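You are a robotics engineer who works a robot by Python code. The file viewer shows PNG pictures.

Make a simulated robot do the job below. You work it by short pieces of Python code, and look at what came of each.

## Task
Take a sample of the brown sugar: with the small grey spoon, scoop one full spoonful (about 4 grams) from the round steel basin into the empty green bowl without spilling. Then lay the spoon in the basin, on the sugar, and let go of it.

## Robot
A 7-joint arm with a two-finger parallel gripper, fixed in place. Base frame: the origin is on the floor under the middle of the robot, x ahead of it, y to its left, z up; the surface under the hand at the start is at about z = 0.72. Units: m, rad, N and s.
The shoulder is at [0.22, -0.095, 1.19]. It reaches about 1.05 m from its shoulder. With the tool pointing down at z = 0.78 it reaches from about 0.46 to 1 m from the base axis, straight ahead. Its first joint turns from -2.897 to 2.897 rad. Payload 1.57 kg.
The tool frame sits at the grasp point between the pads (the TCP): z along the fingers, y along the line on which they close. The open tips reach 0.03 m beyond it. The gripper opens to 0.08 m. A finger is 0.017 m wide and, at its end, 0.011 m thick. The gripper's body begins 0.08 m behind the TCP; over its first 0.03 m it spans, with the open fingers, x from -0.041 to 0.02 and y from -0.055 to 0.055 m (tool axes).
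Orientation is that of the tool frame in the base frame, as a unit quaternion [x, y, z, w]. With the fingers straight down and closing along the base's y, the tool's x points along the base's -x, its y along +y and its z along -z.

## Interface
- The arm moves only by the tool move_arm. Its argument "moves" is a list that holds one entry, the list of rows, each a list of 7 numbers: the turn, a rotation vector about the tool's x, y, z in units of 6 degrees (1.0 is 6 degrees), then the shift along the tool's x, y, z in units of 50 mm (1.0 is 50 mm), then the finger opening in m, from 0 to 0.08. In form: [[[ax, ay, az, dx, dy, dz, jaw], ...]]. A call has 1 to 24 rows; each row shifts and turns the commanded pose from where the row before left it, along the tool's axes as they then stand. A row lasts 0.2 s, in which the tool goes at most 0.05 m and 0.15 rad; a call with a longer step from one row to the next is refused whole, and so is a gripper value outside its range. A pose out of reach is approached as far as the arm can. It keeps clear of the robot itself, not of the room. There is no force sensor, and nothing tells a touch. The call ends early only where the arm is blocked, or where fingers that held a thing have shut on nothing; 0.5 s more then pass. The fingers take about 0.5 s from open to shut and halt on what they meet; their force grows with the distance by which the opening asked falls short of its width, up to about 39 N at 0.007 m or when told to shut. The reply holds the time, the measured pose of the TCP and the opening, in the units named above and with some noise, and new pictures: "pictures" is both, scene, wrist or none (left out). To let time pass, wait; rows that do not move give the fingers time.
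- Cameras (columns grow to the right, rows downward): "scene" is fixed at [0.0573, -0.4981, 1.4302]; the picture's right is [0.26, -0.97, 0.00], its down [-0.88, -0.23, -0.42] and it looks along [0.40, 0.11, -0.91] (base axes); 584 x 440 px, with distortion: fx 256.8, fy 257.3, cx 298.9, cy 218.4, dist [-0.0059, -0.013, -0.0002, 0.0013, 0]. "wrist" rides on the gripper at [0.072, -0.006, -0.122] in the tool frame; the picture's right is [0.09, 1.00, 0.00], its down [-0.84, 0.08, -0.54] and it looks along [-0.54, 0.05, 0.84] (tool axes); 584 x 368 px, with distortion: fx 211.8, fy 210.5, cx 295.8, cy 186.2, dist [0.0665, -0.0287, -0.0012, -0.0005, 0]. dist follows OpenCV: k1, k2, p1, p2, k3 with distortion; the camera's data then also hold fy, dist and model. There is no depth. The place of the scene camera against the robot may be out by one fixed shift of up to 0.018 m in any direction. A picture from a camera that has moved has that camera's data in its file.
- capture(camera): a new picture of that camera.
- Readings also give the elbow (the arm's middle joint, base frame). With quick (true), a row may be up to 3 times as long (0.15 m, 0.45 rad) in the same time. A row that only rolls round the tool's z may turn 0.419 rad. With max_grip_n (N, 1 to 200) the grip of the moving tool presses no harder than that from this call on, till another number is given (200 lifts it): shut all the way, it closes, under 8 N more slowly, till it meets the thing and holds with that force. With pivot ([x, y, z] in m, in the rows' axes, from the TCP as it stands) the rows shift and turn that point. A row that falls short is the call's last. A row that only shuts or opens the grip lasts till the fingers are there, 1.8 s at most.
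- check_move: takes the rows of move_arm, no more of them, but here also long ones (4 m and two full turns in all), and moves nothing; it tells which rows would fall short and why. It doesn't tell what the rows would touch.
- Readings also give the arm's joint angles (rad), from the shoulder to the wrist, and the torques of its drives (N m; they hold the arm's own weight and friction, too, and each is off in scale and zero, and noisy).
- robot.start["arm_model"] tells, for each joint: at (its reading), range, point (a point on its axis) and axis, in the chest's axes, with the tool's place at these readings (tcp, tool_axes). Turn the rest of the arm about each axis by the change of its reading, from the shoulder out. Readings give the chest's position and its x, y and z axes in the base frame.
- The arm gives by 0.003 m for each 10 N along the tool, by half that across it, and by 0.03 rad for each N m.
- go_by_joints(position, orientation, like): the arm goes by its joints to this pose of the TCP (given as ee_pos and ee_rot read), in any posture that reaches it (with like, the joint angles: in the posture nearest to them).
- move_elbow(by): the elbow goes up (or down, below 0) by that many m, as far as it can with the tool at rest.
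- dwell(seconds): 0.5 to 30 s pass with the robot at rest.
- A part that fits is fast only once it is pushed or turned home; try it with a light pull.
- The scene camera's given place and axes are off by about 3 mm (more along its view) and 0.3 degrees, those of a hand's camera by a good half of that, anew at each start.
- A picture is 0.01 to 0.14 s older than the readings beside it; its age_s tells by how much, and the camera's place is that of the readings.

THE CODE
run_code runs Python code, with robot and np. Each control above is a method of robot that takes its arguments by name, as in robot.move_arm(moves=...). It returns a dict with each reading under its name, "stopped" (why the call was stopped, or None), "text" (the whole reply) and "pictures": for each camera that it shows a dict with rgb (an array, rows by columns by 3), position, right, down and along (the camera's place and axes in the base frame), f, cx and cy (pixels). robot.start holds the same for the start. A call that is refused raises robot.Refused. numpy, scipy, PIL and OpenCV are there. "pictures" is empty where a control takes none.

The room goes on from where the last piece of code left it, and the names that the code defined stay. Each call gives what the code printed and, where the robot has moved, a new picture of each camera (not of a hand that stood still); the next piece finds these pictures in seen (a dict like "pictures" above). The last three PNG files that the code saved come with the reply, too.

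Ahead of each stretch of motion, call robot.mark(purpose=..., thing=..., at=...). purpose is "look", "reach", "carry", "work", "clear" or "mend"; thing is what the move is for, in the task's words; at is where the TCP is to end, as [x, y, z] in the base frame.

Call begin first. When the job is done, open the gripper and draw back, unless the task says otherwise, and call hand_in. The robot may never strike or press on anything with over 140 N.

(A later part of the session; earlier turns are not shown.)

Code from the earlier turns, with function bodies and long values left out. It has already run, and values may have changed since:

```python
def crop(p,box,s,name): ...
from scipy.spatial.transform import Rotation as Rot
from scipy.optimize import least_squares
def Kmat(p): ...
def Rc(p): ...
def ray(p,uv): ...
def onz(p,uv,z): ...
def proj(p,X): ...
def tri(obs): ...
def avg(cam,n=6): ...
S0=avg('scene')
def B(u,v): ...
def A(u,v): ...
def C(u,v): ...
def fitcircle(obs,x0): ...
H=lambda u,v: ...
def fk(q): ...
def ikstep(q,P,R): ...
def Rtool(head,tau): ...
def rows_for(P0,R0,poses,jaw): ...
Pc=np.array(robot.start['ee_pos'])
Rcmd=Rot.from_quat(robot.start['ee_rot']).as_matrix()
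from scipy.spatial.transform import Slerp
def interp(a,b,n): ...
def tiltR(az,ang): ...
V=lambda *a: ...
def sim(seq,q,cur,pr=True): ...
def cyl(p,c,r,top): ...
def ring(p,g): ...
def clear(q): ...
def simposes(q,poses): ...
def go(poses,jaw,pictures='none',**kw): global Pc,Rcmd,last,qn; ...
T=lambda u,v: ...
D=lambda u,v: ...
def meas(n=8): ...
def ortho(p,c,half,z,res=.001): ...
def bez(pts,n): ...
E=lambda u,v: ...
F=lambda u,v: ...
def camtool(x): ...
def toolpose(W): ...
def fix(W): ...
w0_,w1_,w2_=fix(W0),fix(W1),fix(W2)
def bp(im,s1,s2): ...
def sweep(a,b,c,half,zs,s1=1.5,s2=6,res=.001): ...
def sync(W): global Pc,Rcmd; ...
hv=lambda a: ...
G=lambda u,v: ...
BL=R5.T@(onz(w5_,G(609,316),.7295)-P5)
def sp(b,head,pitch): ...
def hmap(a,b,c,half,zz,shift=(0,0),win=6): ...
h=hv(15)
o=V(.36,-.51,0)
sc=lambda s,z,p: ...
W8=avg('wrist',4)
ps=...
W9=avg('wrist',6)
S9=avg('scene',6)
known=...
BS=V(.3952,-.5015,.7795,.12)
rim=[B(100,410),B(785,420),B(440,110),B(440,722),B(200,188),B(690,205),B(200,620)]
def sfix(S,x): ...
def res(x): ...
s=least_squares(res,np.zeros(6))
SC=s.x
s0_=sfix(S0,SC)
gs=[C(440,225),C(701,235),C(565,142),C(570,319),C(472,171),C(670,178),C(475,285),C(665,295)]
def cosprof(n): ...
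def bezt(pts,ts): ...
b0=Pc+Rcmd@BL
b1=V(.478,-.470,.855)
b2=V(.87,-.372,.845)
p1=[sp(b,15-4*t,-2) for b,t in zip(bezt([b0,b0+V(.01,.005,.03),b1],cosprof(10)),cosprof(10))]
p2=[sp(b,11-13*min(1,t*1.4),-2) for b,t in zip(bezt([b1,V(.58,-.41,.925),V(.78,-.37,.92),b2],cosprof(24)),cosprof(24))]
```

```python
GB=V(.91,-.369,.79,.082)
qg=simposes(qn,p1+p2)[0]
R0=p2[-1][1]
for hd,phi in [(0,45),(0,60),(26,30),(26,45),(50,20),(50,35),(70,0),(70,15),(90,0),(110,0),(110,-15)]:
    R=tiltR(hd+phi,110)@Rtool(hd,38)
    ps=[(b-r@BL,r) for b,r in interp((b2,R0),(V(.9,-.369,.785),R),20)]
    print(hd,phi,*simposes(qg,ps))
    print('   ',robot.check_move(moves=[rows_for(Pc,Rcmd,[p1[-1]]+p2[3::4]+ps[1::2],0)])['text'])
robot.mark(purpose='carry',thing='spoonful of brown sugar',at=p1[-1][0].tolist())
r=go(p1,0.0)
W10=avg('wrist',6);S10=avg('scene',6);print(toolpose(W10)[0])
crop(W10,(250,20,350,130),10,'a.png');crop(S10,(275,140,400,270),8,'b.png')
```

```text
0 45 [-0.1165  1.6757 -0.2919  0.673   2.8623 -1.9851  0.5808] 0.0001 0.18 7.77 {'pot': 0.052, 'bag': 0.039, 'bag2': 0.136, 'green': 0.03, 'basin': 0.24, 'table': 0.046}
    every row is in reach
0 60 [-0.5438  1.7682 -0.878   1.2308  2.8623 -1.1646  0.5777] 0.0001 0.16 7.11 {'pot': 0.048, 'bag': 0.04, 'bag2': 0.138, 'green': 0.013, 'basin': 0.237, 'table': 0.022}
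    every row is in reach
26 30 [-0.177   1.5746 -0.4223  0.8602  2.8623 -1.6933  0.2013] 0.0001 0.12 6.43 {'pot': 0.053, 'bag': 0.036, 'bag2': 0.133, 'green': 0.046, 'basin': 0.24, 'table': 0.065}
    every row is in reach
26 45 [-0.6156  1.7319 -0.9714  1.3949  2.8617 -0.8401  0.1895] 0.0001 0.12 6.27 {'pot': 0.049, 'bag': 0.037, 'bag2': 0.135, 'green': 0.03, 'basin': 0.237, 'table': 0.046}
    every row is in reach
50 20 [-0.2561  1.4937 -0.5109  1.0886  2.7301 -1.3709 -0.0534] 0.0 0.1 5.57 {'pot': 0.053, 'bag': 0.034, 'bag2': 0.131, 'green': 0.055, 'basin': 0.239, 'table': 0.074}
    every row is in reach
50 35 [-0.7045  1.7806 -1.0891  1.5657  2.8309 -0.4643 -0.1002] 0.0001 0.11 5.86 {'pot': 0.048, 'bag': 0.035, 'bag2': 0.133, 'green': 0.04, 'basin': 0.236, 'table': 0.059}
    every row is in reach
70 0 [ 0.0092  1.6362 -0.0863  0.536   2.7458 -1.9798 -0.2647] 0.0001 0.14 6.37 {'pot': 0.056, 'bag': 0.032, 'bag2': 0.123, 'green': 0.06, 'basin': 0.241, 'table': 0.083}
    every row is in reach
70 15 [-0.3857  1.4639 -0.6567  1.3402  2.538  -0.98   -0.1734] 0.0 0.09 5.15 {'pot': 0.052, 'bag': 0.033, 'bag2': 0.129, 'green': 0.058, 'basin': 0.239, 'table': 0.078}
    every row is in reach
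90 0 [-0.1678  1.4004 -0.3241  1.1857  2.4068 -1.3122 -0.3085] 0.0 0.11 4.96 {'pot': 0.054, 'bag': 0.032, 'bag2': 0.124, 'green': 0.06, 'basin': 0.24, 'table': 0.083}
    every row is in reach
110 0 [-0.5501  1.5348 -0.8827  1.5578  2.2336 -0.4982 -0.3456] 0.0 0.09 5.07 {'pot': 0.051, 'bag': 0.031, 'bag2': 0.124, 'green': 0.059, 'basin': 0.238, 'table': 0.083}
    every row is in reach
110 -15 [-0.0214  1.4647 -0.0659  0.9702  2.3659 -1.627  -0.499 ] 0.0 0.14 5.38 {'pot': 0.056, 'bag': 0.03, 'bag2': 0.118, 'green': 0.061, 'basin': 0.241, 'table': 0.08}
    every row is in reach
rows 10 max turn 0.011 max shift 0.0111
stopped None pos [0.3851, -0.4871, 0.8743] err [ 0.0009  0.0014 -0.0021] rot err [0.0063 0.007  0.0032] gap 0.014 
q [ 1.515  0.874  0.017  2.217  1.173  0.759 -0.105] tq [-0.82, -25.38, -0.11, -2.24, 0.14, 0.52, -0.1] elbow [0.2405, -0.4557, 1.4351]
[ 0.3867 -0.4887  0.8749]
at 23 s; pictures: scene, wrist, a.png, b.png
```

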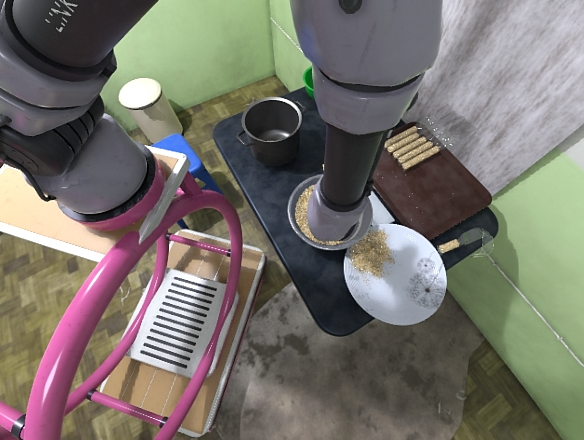

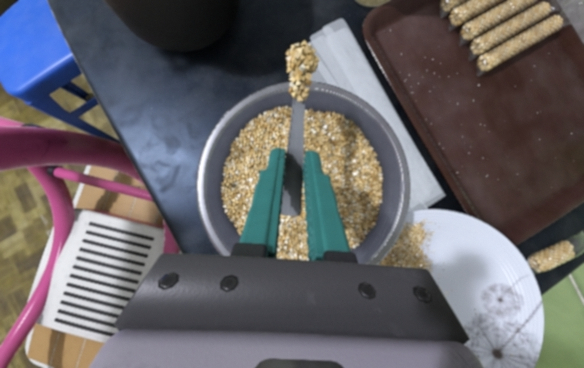

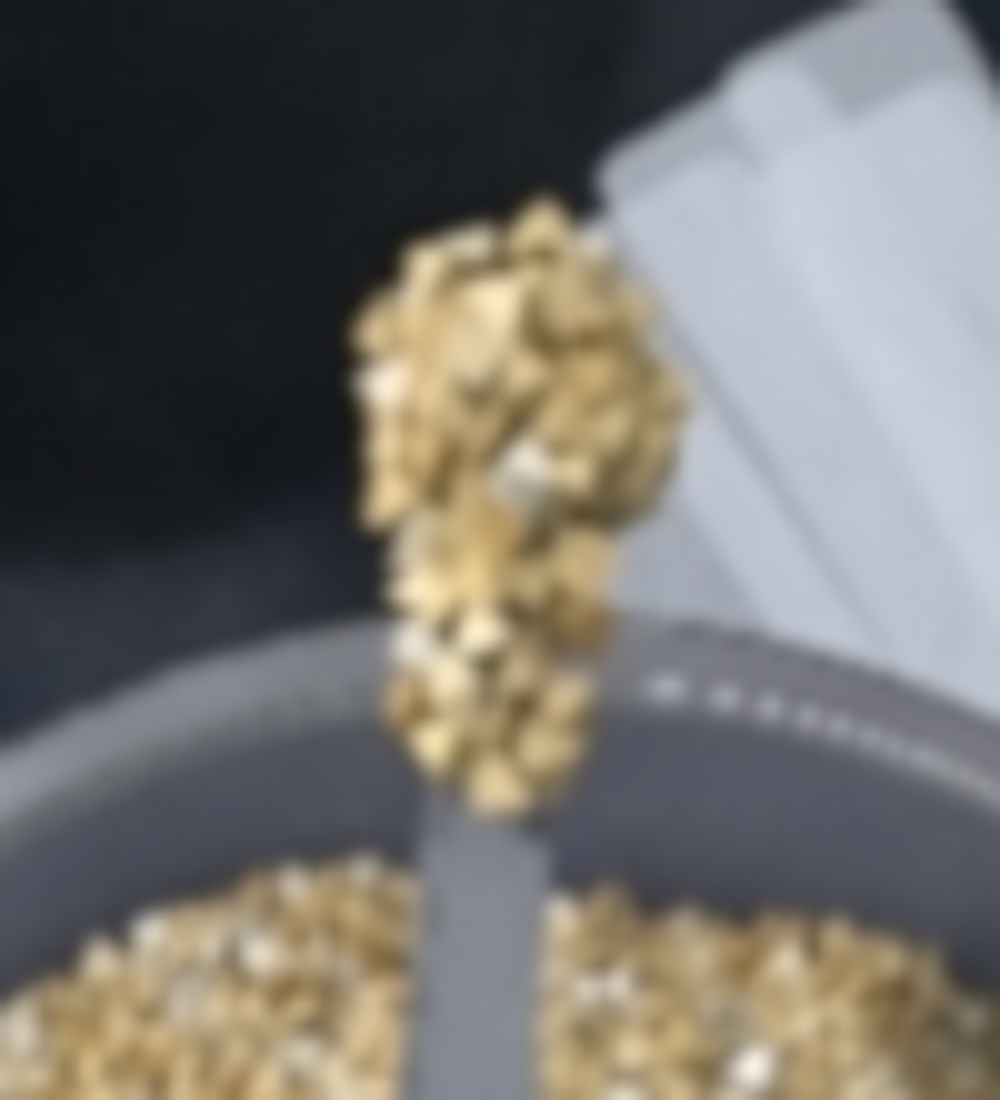

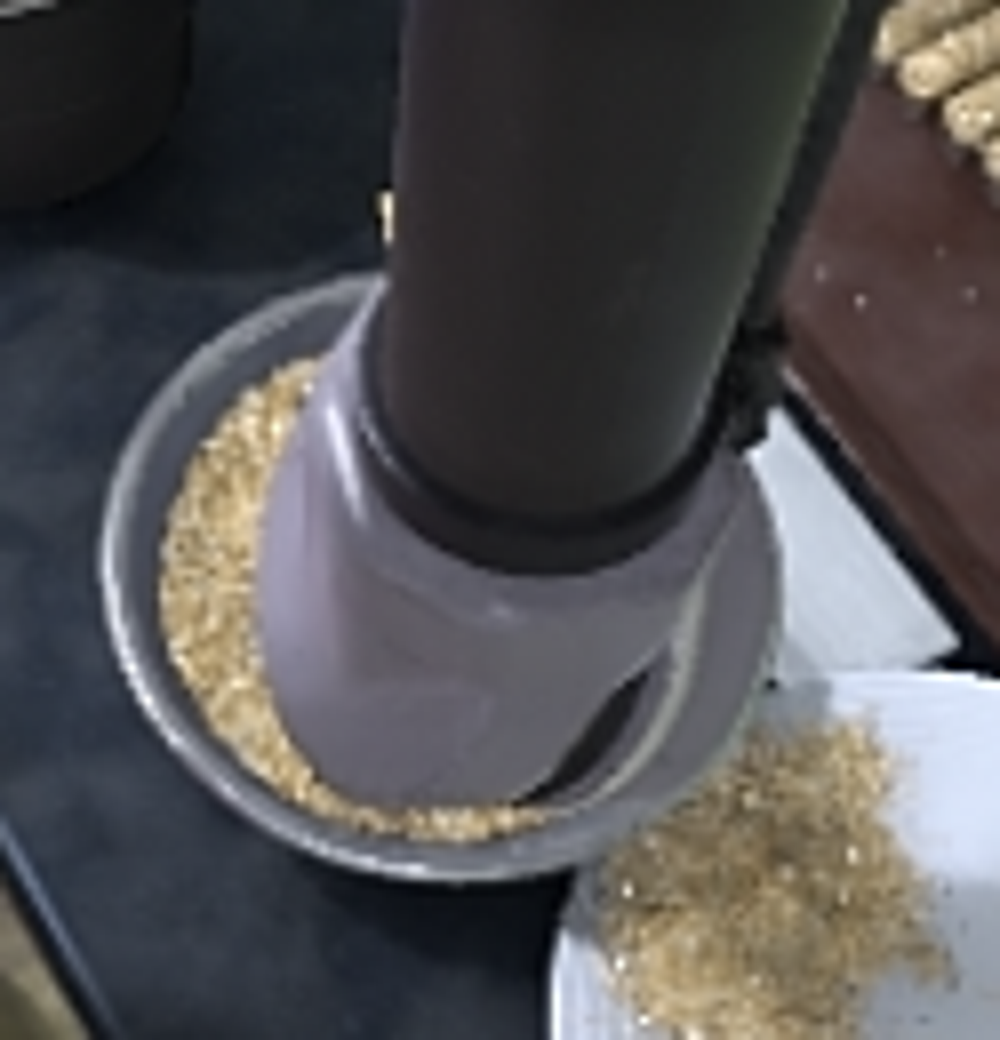

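```python
b2=V(.89,-.370,.84)
p2=[sp(b,11-13*min(1,t*1.4),-2) for b,t in zip(bezt([b1,V(.58,-.41,.925),V(.79,-.37,.925),b2],cosprof(24)),cosprof(24))]
print(simposes(qn,p2))
robot.mark(purpose='carry',thing='spoonful of brown sugar to the green bowl',at=p2[-1][0].tolist())
r=go(p2,0.0)
W11=avg('wrist',6);S11=avg('scene',6);print(toolpose(W11)[0])
crop(W11,(250,20,350,130),10,'a.png');crop(W11,(0,0,584,368),3,'b.png');crop(S11,(230,20,430,180),6,'c.png')
```

```text
(array([ 0.6848,  0.9755,  0.1646,  1.9346,  2.4257,  0.4516, -0.0817]), np.float64(0.0001), np.float64(0.11), np.float64(3.69), {'pot': 0.037, 'bag': 0.031, 'bag2': 0.125, 'green': 0.044, 'basin': 0.103, 'table': 0.11})
rows 24 max turn 0.021 max shift 0.0298
stopped None pos [0.7963, -0.3693, 0.8606] err [ 0.0019 -0.0023 -0.0008] rot err [-0.0015  0.0033 -0.0037] gap 0.014 
q [ 0.681  0.972  0.164  1.936  2.44   0.45  -0.089] tq [-0.61, -28.24, 1.66, -4.25, -0.07, 0.41, -0.05] elbow [0.5206, -0.3295, 1.4008]
[ 0.7958 -0.3698  0.8621]
at 28 s; pictures: scene, wrist, a.png, b.png, c.png
```

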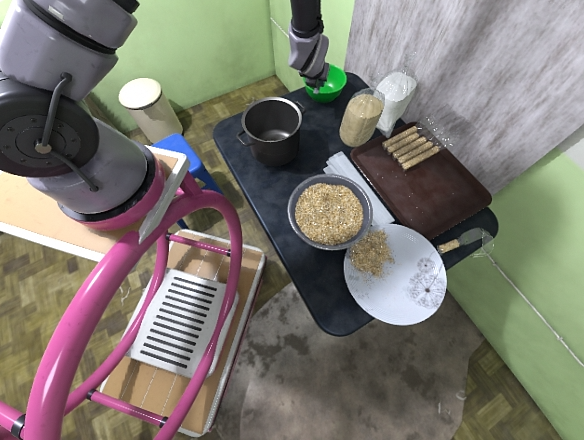

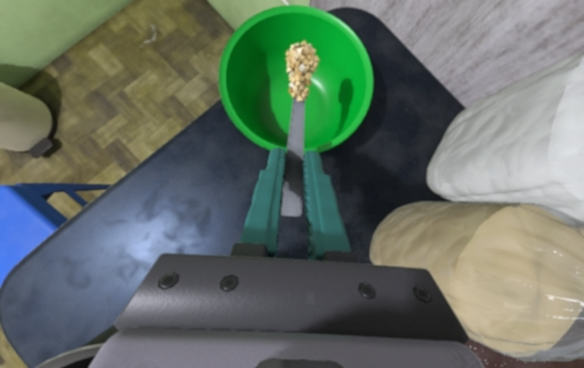

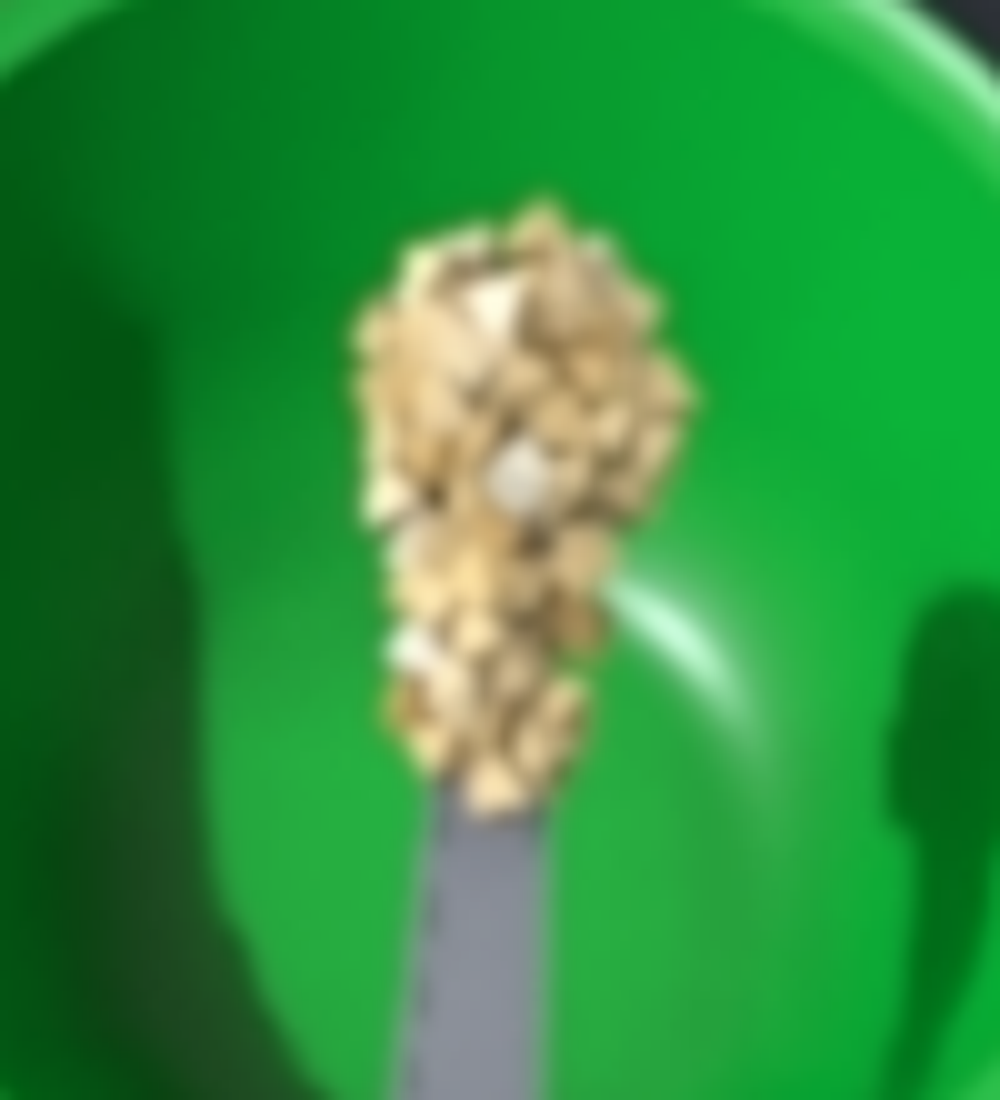

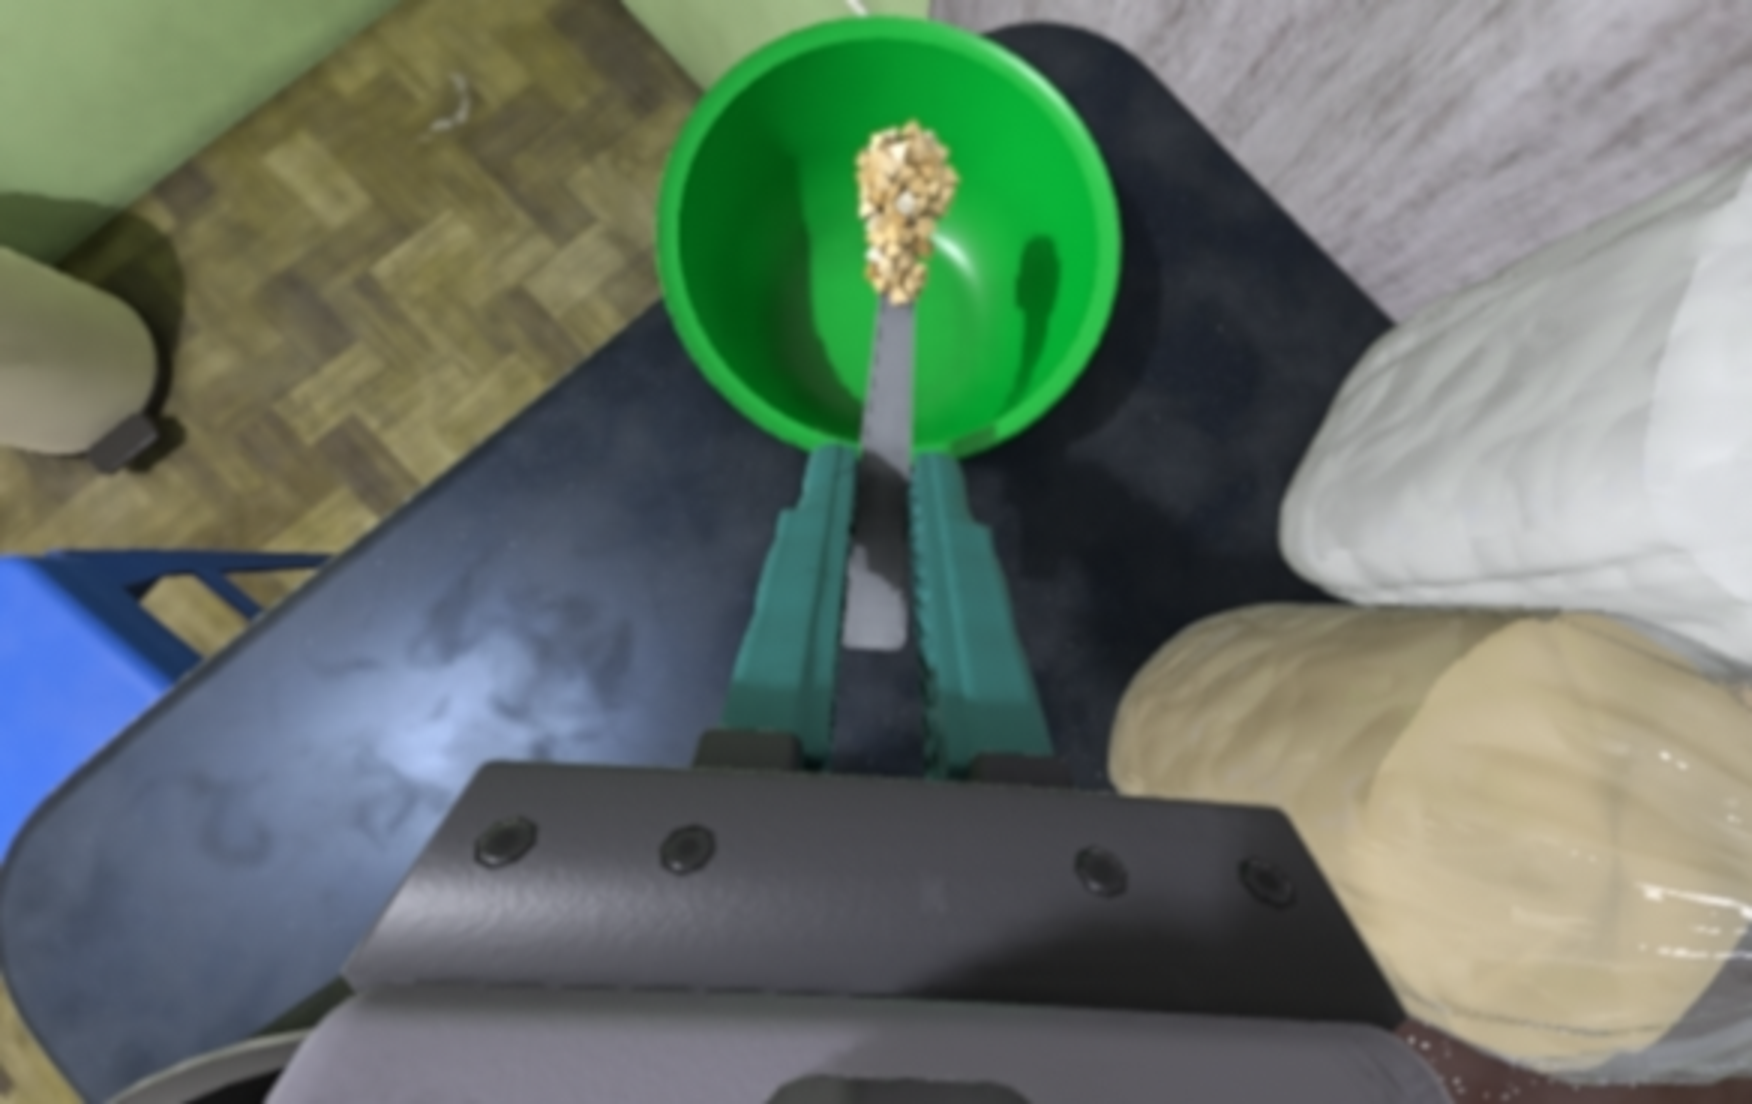

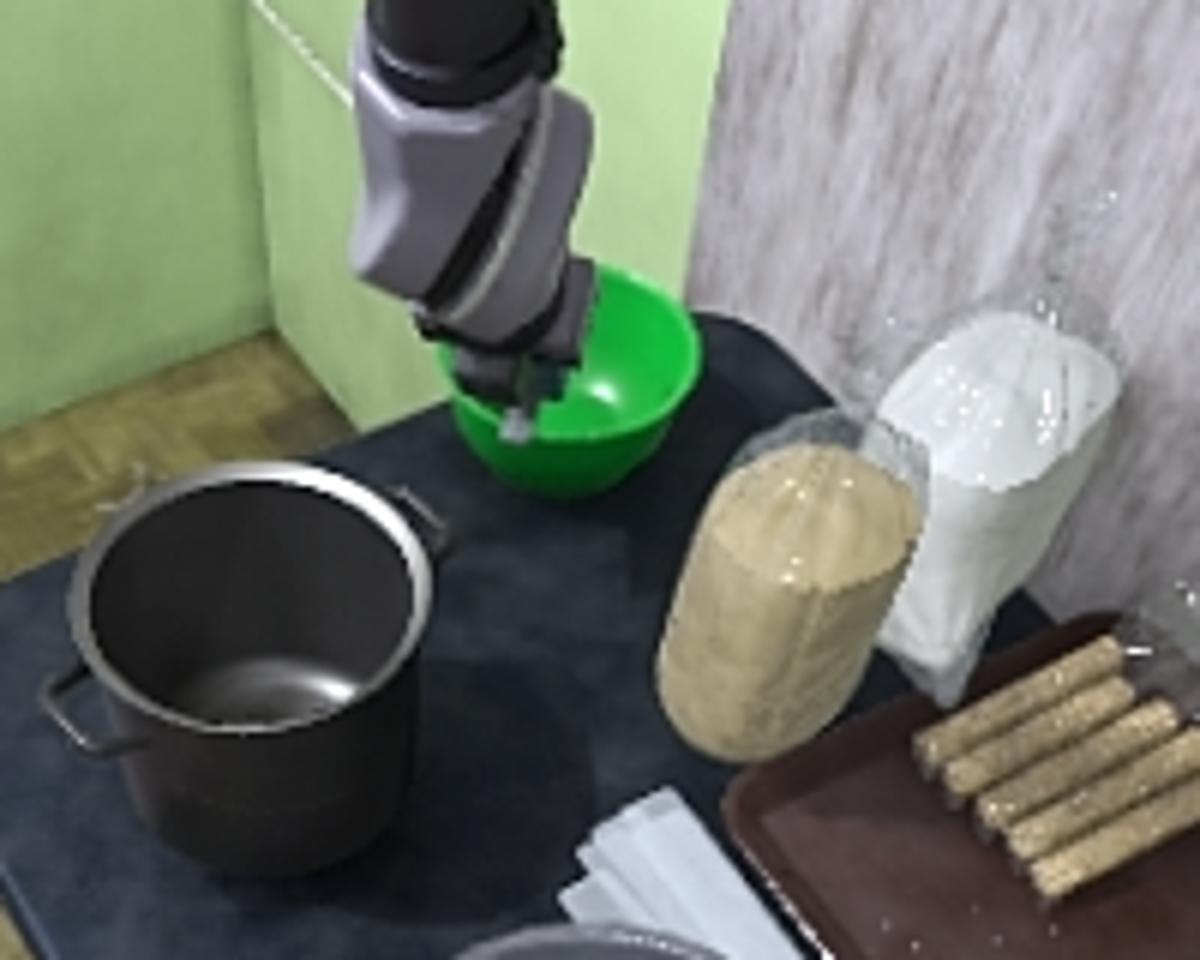

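```python
w11_=fix(W11)
gw=[T(656,240),T(885,14),T(1122,240),T(730,78),T(1050,78),T(725,398),T(1055,400)]
x,f=fitcircle([(s0_,gs),(w11_,gw),(w0_,[H(422,509),H(485,490),H(548,514),H(450,495),H(520,497)])],[.9,-.37,.8,.08]);print(x,f)
print(fitcircle([(s0_,gs),(w11_,gw)],[.9,-.37,.8,.08]))
GB=x
print('wall foot',onz(w11_,[T(160,185),T(400,0),T(620,0),T(700,90)],0))
def spoonclear(p,r,g):
    e=V(-.0346,0,.0022);return min(ring(p+r@(BL+(e-BL)*t),g) for t in np.linspace(0,1,15))-.011
def dump(hd,phi,ang,n):
    R=tiltR(hd+phi,ang)@Rtool(hd,38);s=Slerp([0,1],Rot.from_matrix([Rcmd,R]))
    w=np.minimum(1,np.minimum(np.arange(1,n+1),np.arange(n,0,-1))/3);ts=np.minimum(1,np.cumsum(w)/w.sum())
    b=Pc+Rcmd@BL;e=V(GB[0]+.008,GB[1],.772);o=[]
    for t in ts:
        u=min(1,t/.5);u=1-(1-u)**2;r=s(t).as_matrix();o.append((b+(e-b)*u-r@BL,r))
    return o
for hd,phi in [(70,15),(85,8),(100,0)]:
    ps=dump(hd,phi,115,22);print(hd,phi,simposes(qn,ps),min(spoonclear(p,r,GB) for p,r in ps))
    print(robot.check_move(moves=[rows_for(Pc,Rcmd,ps,0)])['text'])
ps=dump(80,10,115,22);q=qn
for p,r in ps:
    q,_=ikstep(q,p,r);n_=r@Rtool(0,38).T@V(0,0,1);print(p+r@BL,np.degrees(np.arccos(n_[2])).round(),q.round(2),fk(q)[2][5].round(2),round(clear(q)['green'],3),round(spoonclear(p,r,GB),3))
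```

```text
[ 0.9108 -0.3725  0.7869  0.0809] [-0.  -0.5  1.2 -1.7  0.7  0.2 -1.5 -1.2 -0.5  0.1  0.6 -2.1  1.2  0.5 -0.3 -1.2  0.7  2.1 -1.   1.6]
(array([ 0.9059, -0.3729,  0.7944,  0.0781]), array([ 0.4,  0. ,  0.4,  0.2,  0.3, -0.2, -0.2,  0.2,  0.1,  0.3,  0.1, -1.6,  1. ,  0.8, -1. ]))
wall foot [[ 1.3883  0.6986  0.    ]
 [ 1.72    0.3805  0.    ]
 [ 1.7547  0.0454  0.    ]
 [ 1.6164 -0.0876  0.    ]]
70 15 (array([-0.3594,  1.5594, -0.652 ,  1.1839,  2.5822, -1.1258, -0.1514]), np.float64(0.0001), np.float64(0.09), np.float64(5.34), {'pot': 0.049, 'bag': 0.031, 'bag2': 0.117, 'green': 0.021, 'basin': 0.242, 'table': 0.047}) 0.019045704061068026
every row is in reach
85 8 (array([-0.3599,  1.5294, -0.6326,  1.2435,  2.4588, -1.0513, -0.2264]), np.float64(0.0001), np.float64(0.09), np.float64(5.16), {'pot': 0.049, 'bag': 0.03, 'bag2': 0.115, 'green': 0.022, 'basin': 0.242, 'table': 0.05}) 0.019923590870189956
every row is in reach
100 0 (array([-0.3233,  1.4984, -0.5627,  1.2535,  2.344 , -1.0703, -0.3011]), np.float64(0.0001), np.float64(0.09), np.float64(5.06), {'pot': 0.05, 'bag': 0.03, 'bag2': 0.112, 'green': 0.024, 'basin': 0.242, 'table': 0.052}) 0.021247688823276694
every row is in reach
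[ 0.8919 -0.3702  0.8355] 2.0 [ 0.66  0.98  0.15  1.92  2.45  0.42 -0.1 ] [ 0.66 -0.36  1.04] 0.045 0.038
[ 0.8955 -0.3705  0.8271] 6.0 [ 0.6   0.98  0.1   1.89  2.48  0.37 -0.11] [ 0.68 -0.36  1.04] 0.039 0.033
[ 0.9004 -0.3709  0.8155] 12.0 [ 0.52  0.98  0.03  1.85  2.53  0.29 -0.12] [ 0.69 -0.35  1.04] 0.032 0.027
[ 0.9047 -0.3713  0.8053] 18.0 [ 0.43  0.99 -0.04  1.81  2.57  0.21 -0.13] [ 0.71 -0.34  1.04] 0.027 0.022
[ 0.9084 -0.3716  0.7965] 24.0 [ 0.34  1.01 -0.12  1.77  2.6   0.13 -0.14] [ 0.73 -0.33  1.04] 0.023 0.02
[ 0.9116 -0.3719  0.789 ] 30.0 [ 0.26  1.02 -0.19  1.73  2.62  0.05 -0.14] [ 0.75 -0.32  1.05] 0.022 0.02
[ 0.9142 -0.3721  0.7829] 36.0 [ 0.18  1.05 -0.25  1.69  2.64 -0.04 -0.13] [ 0.77 -0.3   1.04] 0.023 0.021
[ 0.9162 -0.3723  0.7781] 42.0 [ 0.11  1.07 -0.31  1.65  2.64 -0.12 -0.12] [ 0.79 -0.29  1.04] 0.025 0.024
[ 0.9176 -0.3724  0.7747] 48.0 [ 0.05  1.1  -0.36  1.61  2.65 -0.21 -0.11] [ 0.8  -0.27  1.04] 0.029 0.029
[ 0.9185 -0.3725  0.7727] 54.0 [-0.01  1.13 -0.4   1.58  2.64 -0.3  -0.1 ] [ 0.82 -0.25  1.04] 0.034 0.034
[ 0.9188 -0.3725  0.772 ] 60.0 [-0.06  1.16 -0.43  1.54  2.63 -0.39 -0.09] [ 0.83 -0.24  1.03] 0.039 0.04
[ 0.9188 -0.3725  0.772 ] 66.0 [-0.1   1.19 -0.46  1.51  2.63 -0.47 -0.09] [ 0.84 -0.22  1.03] 0.045 0.045
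[ 0.9188 -0.3725  0.772 ] 72.0 [-0.14  1.22 -0.49  1.47  2.62 -0.56 -0.09] [ 0.85 -0.2   1.02] 0.05 0.051
[ 0.9188 -0.3725  0.772 ] 78.0 [-0.17  1.25 -0.51  1.43  2.61 -0.64 -0.1 ] [ 0.86 -0.19  1.01] 0.054 0.055
[ 0.9188 -0.3725  0.772 ] 84.0 [-0.21  1.29 -0.53  1.4   2.6  -0.72 -0.1 ] [ 0.87 -0.17  1.  ] 0.057 0.059
[ 0.9188 -0.3725  0.772 ] 89.0 [-0.23  1.33 -0.54  1.36  2.59 -0.79 -0.12] [ 0.87 -0.15  0.98] 0.059 0.062
[ 0.9188 -0.3725  0.772 ] 95.0 [-0.26  1.37 -0.56  1.33  2.57 -0.86 -0.13] [ 0.88 -0.14  0.97] 0.06 0.063
[ 0.9188 -0.3725  0.772 ] 100.0 [-0.29  1.41 -0.58  1.3   2.56 -0.93 -0.15] [ 0.88 -0.13  0.95] 0.058 0.063
[ 0.9188 -0.3725  0.772 ] 105.0 [-0.31  1.45 -0.59  1.26  2.54 -0.99 -0.16] [ 0.88 -0.11  0.93] 0.056 0.062
[ 0.9188 -0.3725  0.772 ] 110.0 [-0.33  1.49 -0.61  1.24  2.52 -1.05 -0.18] [ 0.88 -0.1   0.92] 0.051 0.06
[ 0.9188 -0.3725  0.772 ] 113.0 [-0.34  1.52 -0.62  1.22  2.51 -1.08 -0.2 ] [ 0.88 -0.1   0.9 ] 0.048 0.058
[ 0.9188 -0.3725  0.772 ] 115.0 [-0.35  1.53 -0.62  1.21  2.5  -1.1  -0.2 ] [ 0.88 -0.09  0.9 ] 0.046 0.057
at 28 s; pictures: scene, wrist
```

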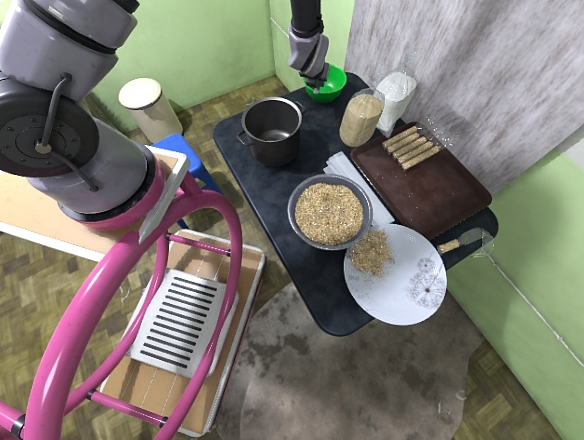

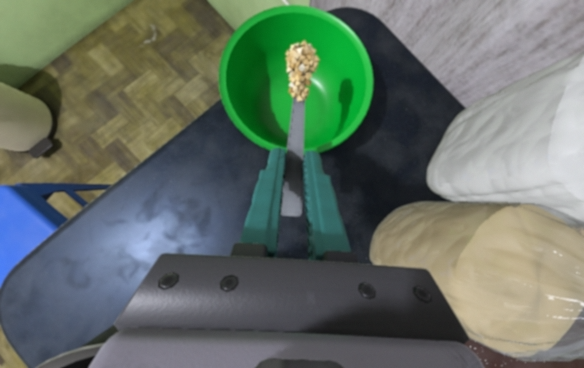

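```python
GB=V(.906,-.373,.7945,.078)
def dump(hd,phi,ang,n):
    R=tiltR(hd+phi,ang)@Rtool(hd,38);s=Slerp([0,1],Rot.from_matrix([Rcmd,R]))
    w=np.minimum(1,np.minimum(np.arange(1,n+1),np.arange(n,0,-1))/3);ts=np.minimum(1,np.cumsum(w)/w.sum())
    b=Pc+Rcmd@BL;e=V(GB[0]+.006,GB[1]-.003,.772);o=[]
    for t in ts:
        u=min(1,t/.6);u=1-(1-u)**2;r=s(t).as_matrix();o.append((b+(e-b)*u-r@BL,r))
    return o
ps=dump(85,8,115,22);print(simposes(qn,ps),min(spoonclear(p,r,GB) for p,r in ps))
robot.mark(purpose='work',thing='pour the spoonful into the green bowl',at=ps[-1][0].tolist())
r=go(ps,0.0)
W12=avg('wrist',6);S12=avg('scene',6);print(toolpose(W12)[0])
crop(W12,(150,0,450,230),5,'a.png');crop(S12,(200,0,400,160),6,'c.png')
```

```text
(array([-0.3728,  1.5296, -0.6508,  1.2732,  2.4568, -1.0226, -0.2218]), np.float64(0.0001), np.float64(0.09), np.float64(5.13), {'pot': 0.05, 'bag': 0.03, 'bag2': 0.115, 'green': 0.02, 'basin': 0.242, 'table': 0.05}) 0.016578287908078575
rows 22 max turn 0.117 max shift 0.0071
stopped None pos [0.8975, -0.3177, 0.8482] err [ 0.0016 -0.0004 -0.0006] rot err [-0.0012  0.0028  0.0015] gap 0.014 
q [-0.302  1.48  -0.517  1.272  2.33  -1.126 -0.131] tq [0.04, -33.78, -7.66, -5.15, -0.4, -0.85, -0.07] elbow [0.6421, 0.0118, 1.1937]
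[ 0.8983 -0.3163  0.8471]
at 33 s; pictures: scene, wrist, a.png, c.png
```

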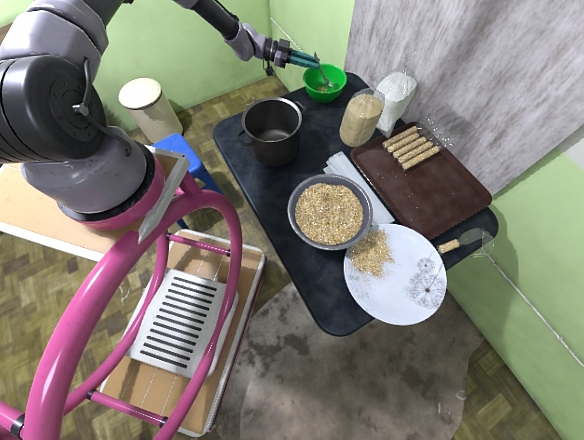

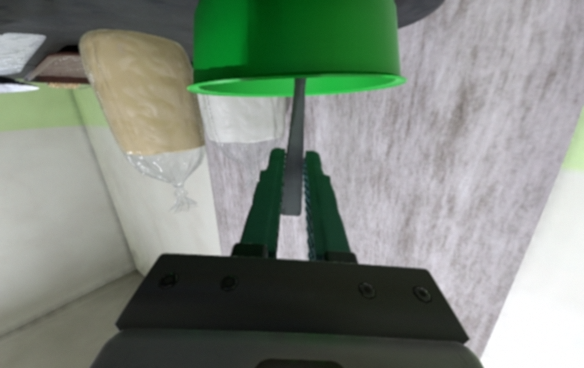

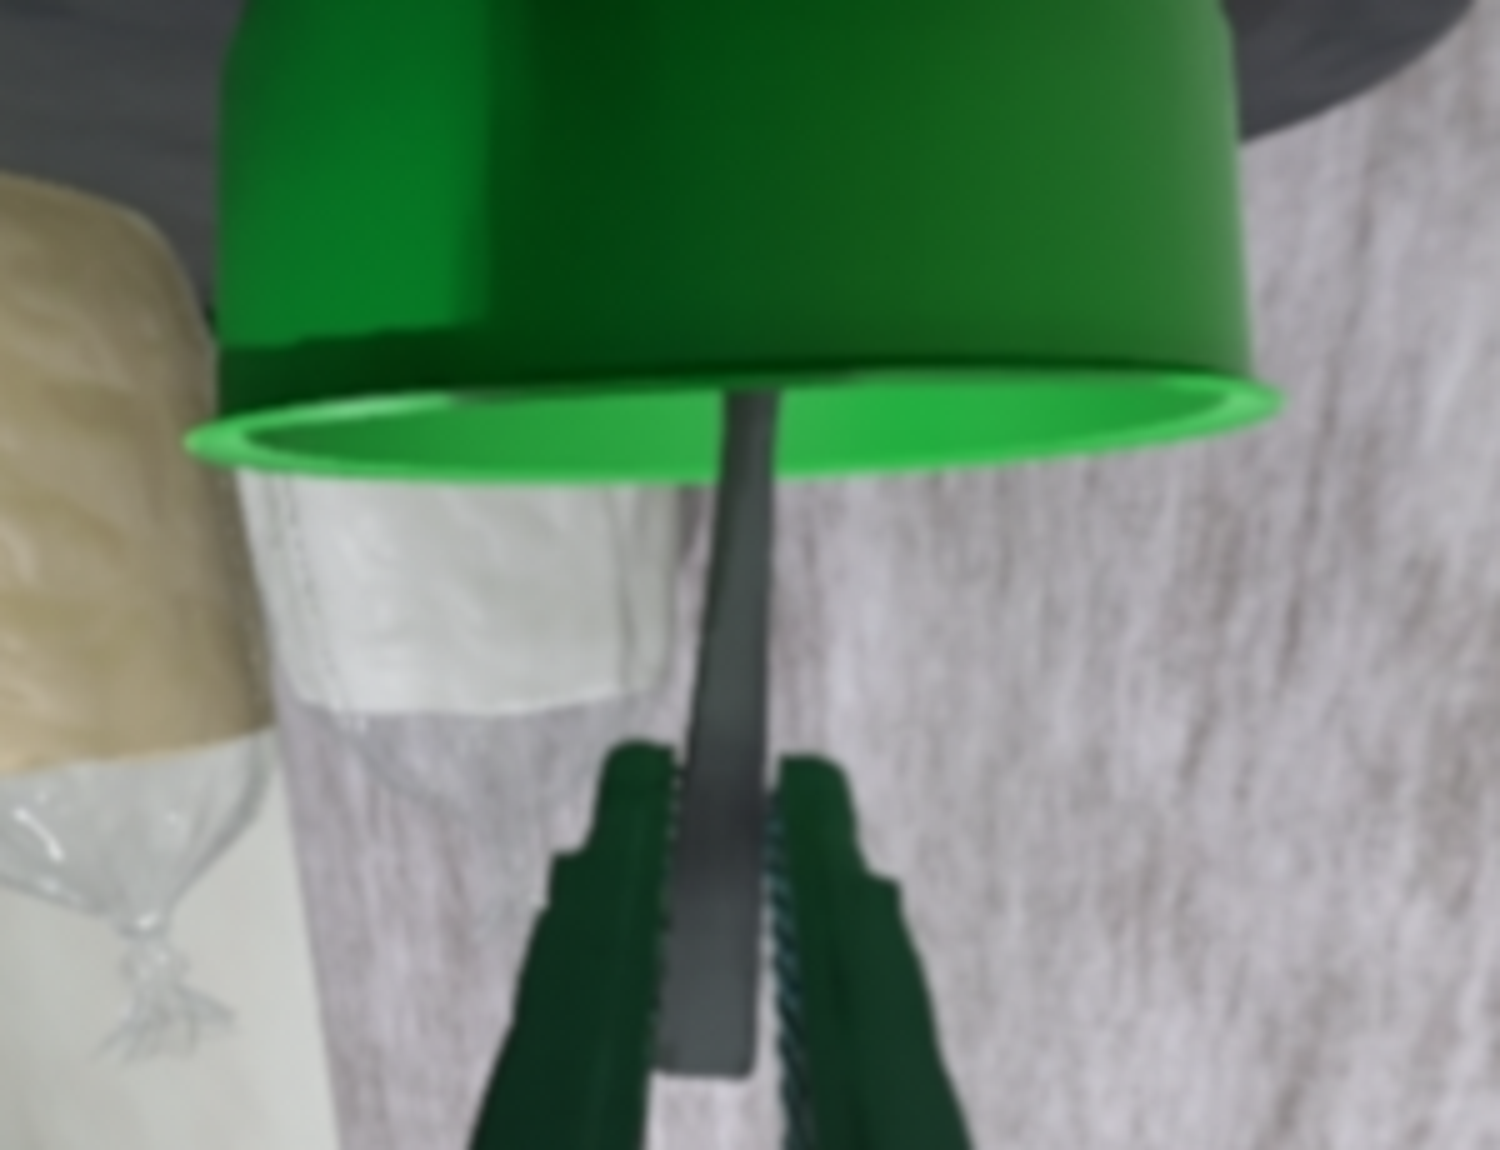

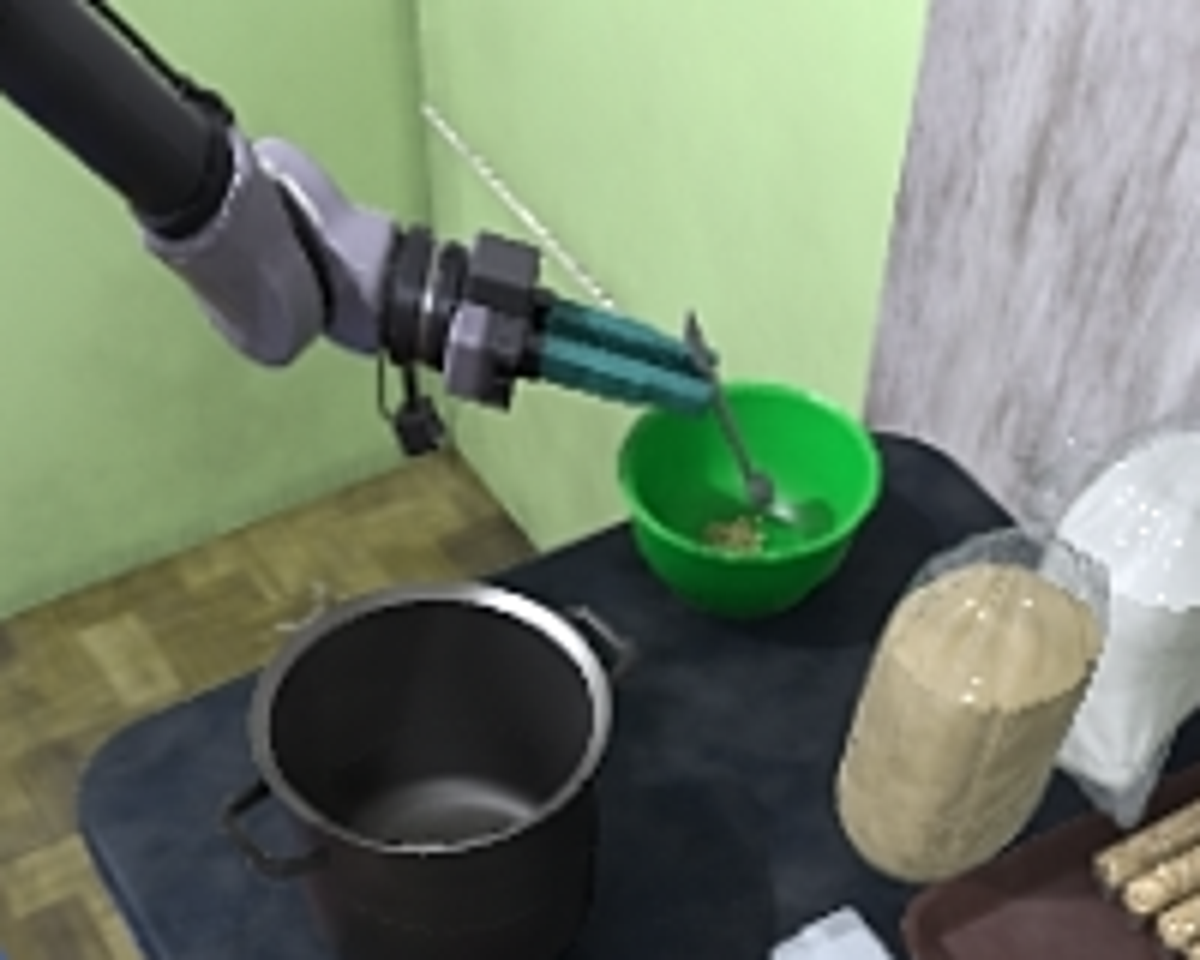

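```python
Rd=Rcmd.copy();Rl=Rtool(0,30);sl=Slerp([0,1],Rot.from_matrix([Rd,Rl]))
bd=Pc+Rcmd@BL
ps=[(bd+V(0,0,z)-sl(t).as_matrix()@BL,sl(t).as_matrix()) for z,t in((.012,.03),(.03,.07),(.045,.11))]
robot.mark(purpose='carry',thing='small grey spoon',at=ps[-1][0].tolist())
r=go(ps,0.0)
W13=avg('wrist',6)
crop(W13,(220,0,390,150),7,'a.png')
print(tri([(fix(W12),(182,210)),(s0_,C(880,290))]))
```

```text
rows 3 max turn 0.09 max shift 0.0209
stopped None pos [0.893, -0.3288, 0.8979] err [ 0.0024  0.0002 -0.0023] rot err [ 0.0034  0.0016 -0.0031] gap 0.014 
q [-0.248  1.306 -0.473  1.361  2.381 -1.04  -0.126] tq [-0.27, -33.55, -7.98, -5.67, -0.38, -0.89, -0.16] elbow [0.6401, -0.0064, 1.2682]
(array([ 0.7166, -0.5466,  0.9523]), [array([-7.5, -6.5]), array([ 1.2, -6.7])])
at 35 s; pictures: scene, wrist, a.png
```

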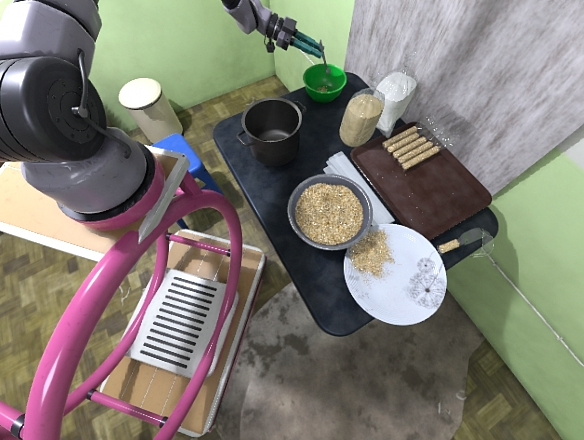

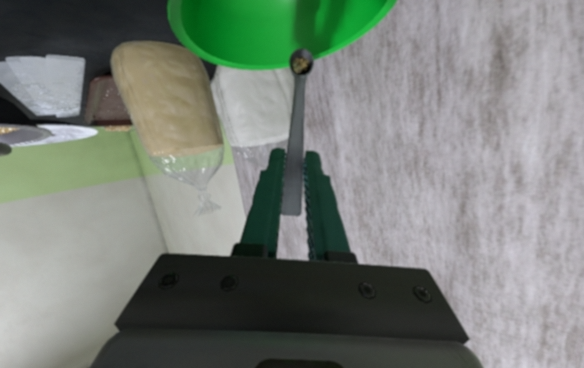

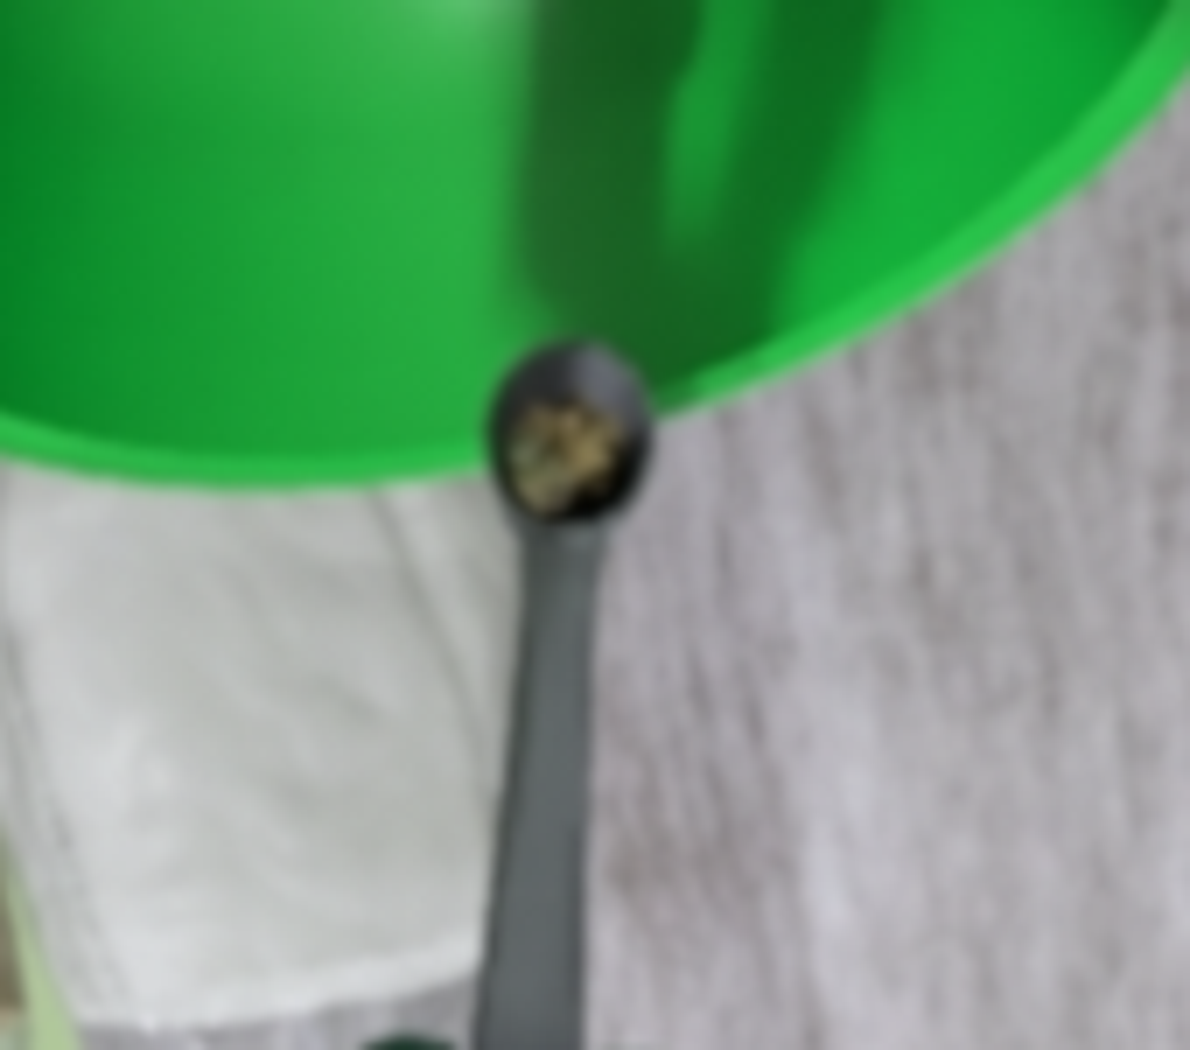

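```python
print('table edge',onz(w11_,[T(650,310),T(330,560),T(40,805)],.72))
bn=Pc+Rcmd@BL
for hd,phi,ang in [(85,8,135),(90,10,135),(95,10,145),(100,10,150),(105,0,145),(85,20,145)]:
    R=tiltR(hd+phi,ang)@Rtool(hd,38)
    ps=[(b-r@BL,r) for b,r in interp((bn,Rcmd),(V(.908,-.376,.808),R),8)]
    q=simposes(qn,ps);print(hd,phi,ang,q,'cam',ps[-1][0]+R@V(.072,-.006,-.122),'wrist',fk(q[0])[2][3:6].round(2).tolist())
    print(robot.check_move(moves=[rows_for(Pc,Rcmd,ps,0)])['text'])
crop(W13,(280,40,324,84),20,'a.png')
```

```text
table edge [[ 0.9102 -0.2695  0.72  ]
 [ 0.7932 -0.1502  0.72  ]
 [ 0.6919 -0.051   0.72  ]]
85 8 135 (array([-0.3815,  1.6593, -0.6257,  1.1446,  2.459 , -1.4597,  0.0046]), np.float64(0.0), np.float64(0.06), np.float64(1.49), {'pot': 0.129, 'bag': 0.164, 'bag2': 0.179, 'green': 0.046, 'basin': 0.394, 'table': 0.013}) cam [ 0.8764 -0.1837  0.7728] wrist [[0.63, 0.04, 1.12], [0.72, 0.02, 1.03], [0.86, -0.07, 0.83]]
every row is in reach
90 10 135 (array([-0.4623,  1.6534, -0.6861,  1.3313,  2.2814, -1.2723,  0.1528]), np.float64(0.0), np.float64(0.05), np.float64(1.44), {'pot': 0.101, 'bag': 0.163, 'bag2': 0.178, 'green': 0.046, 'basin': 0.366, 'table': 0.013}) cam [ 0.8494 -0.1902  0.7722] wrist [[0.62, 0.07, 1.12], [0.7, 0.04, 1.03], [0.82, -0.08, 0.83]]
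every row is in reach
95 10 145 (array([-0.5054,  1.7978, -0.7624,  1.2925,  2.3048, -1.3773,  0.2784]), np.float64(0.0), np.float64(0.07), np.float64(2.0), {'pot': 0.085, 'bag': 0.163, 'bag2': 0.18, 'green': 0.032, 'basin': 0.347, 'table': -0.023}) cam [ 0.8358 -0.2048  0.7392] wrist [[0.6, 0.08, 1.06], [0.68, 0.04, 0.97], [0.79, -0.09, 0.78]]
every row is in reach
100 10 150 (array([-0.5368,  1.8839, -0.8178,  1.3024,  2.2892, -1.4008,  0.3848]), np.float64(0.0), np.float64(0.09), np.float64(2.37), {'pot': 0.069, 'bag': 0.163, 'bag2': 0.18, 'green': 0.026, 'basin': 0.329, 'table': -0.039}) cam [ 0.8235 -0.2181  0.7234] wrist [[0.58, 0.09, 1.03], [0.66, 0.04, 0.94], [0.77, -0.11, 0.75]]
every row is in reach
105 0 145 (array([-0.4269,  1.7778, -0.6978,  1.1396,  2.4091, -1.5252,  0.0624]), np.float64(0.0), np.float64(0.07), np.float64(1.83), {'pot': 0.113, 'bag': 0.165, 'bag2': 0.18, 'green': 0.033, 'basin': 0.376, 'table': -0.021}) cam [ 0.8543 -0.1976  0.7407] wrist [[0.61, 0.06, 1.07], [0.7, 0.03, 0.98], [0.83, -0.08, 0.78]]
every row is in reach
85 20 145 (array([-0.5748,  1.8551, -0.8331,  1.4037,  2.213 , -1.2621,  0.5139]), np.float64(0.0), np.float64(0.1), np.float64(2.48), {'pot': 0.059, 'bag': 0.162, 'bag2': 0.179, 'green': 0.03, 'basin': 0.319, 'table': -0.026}) cam [ 0.8188 -0.2146  0.7357] wrist [[0.58, 0.1, 1.04], [0.66, 0.05, 0.95], [0.75, -0.11, 0.77]]
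every row is in reach
at 35 s; pictures: scene, wrist, a.png
```

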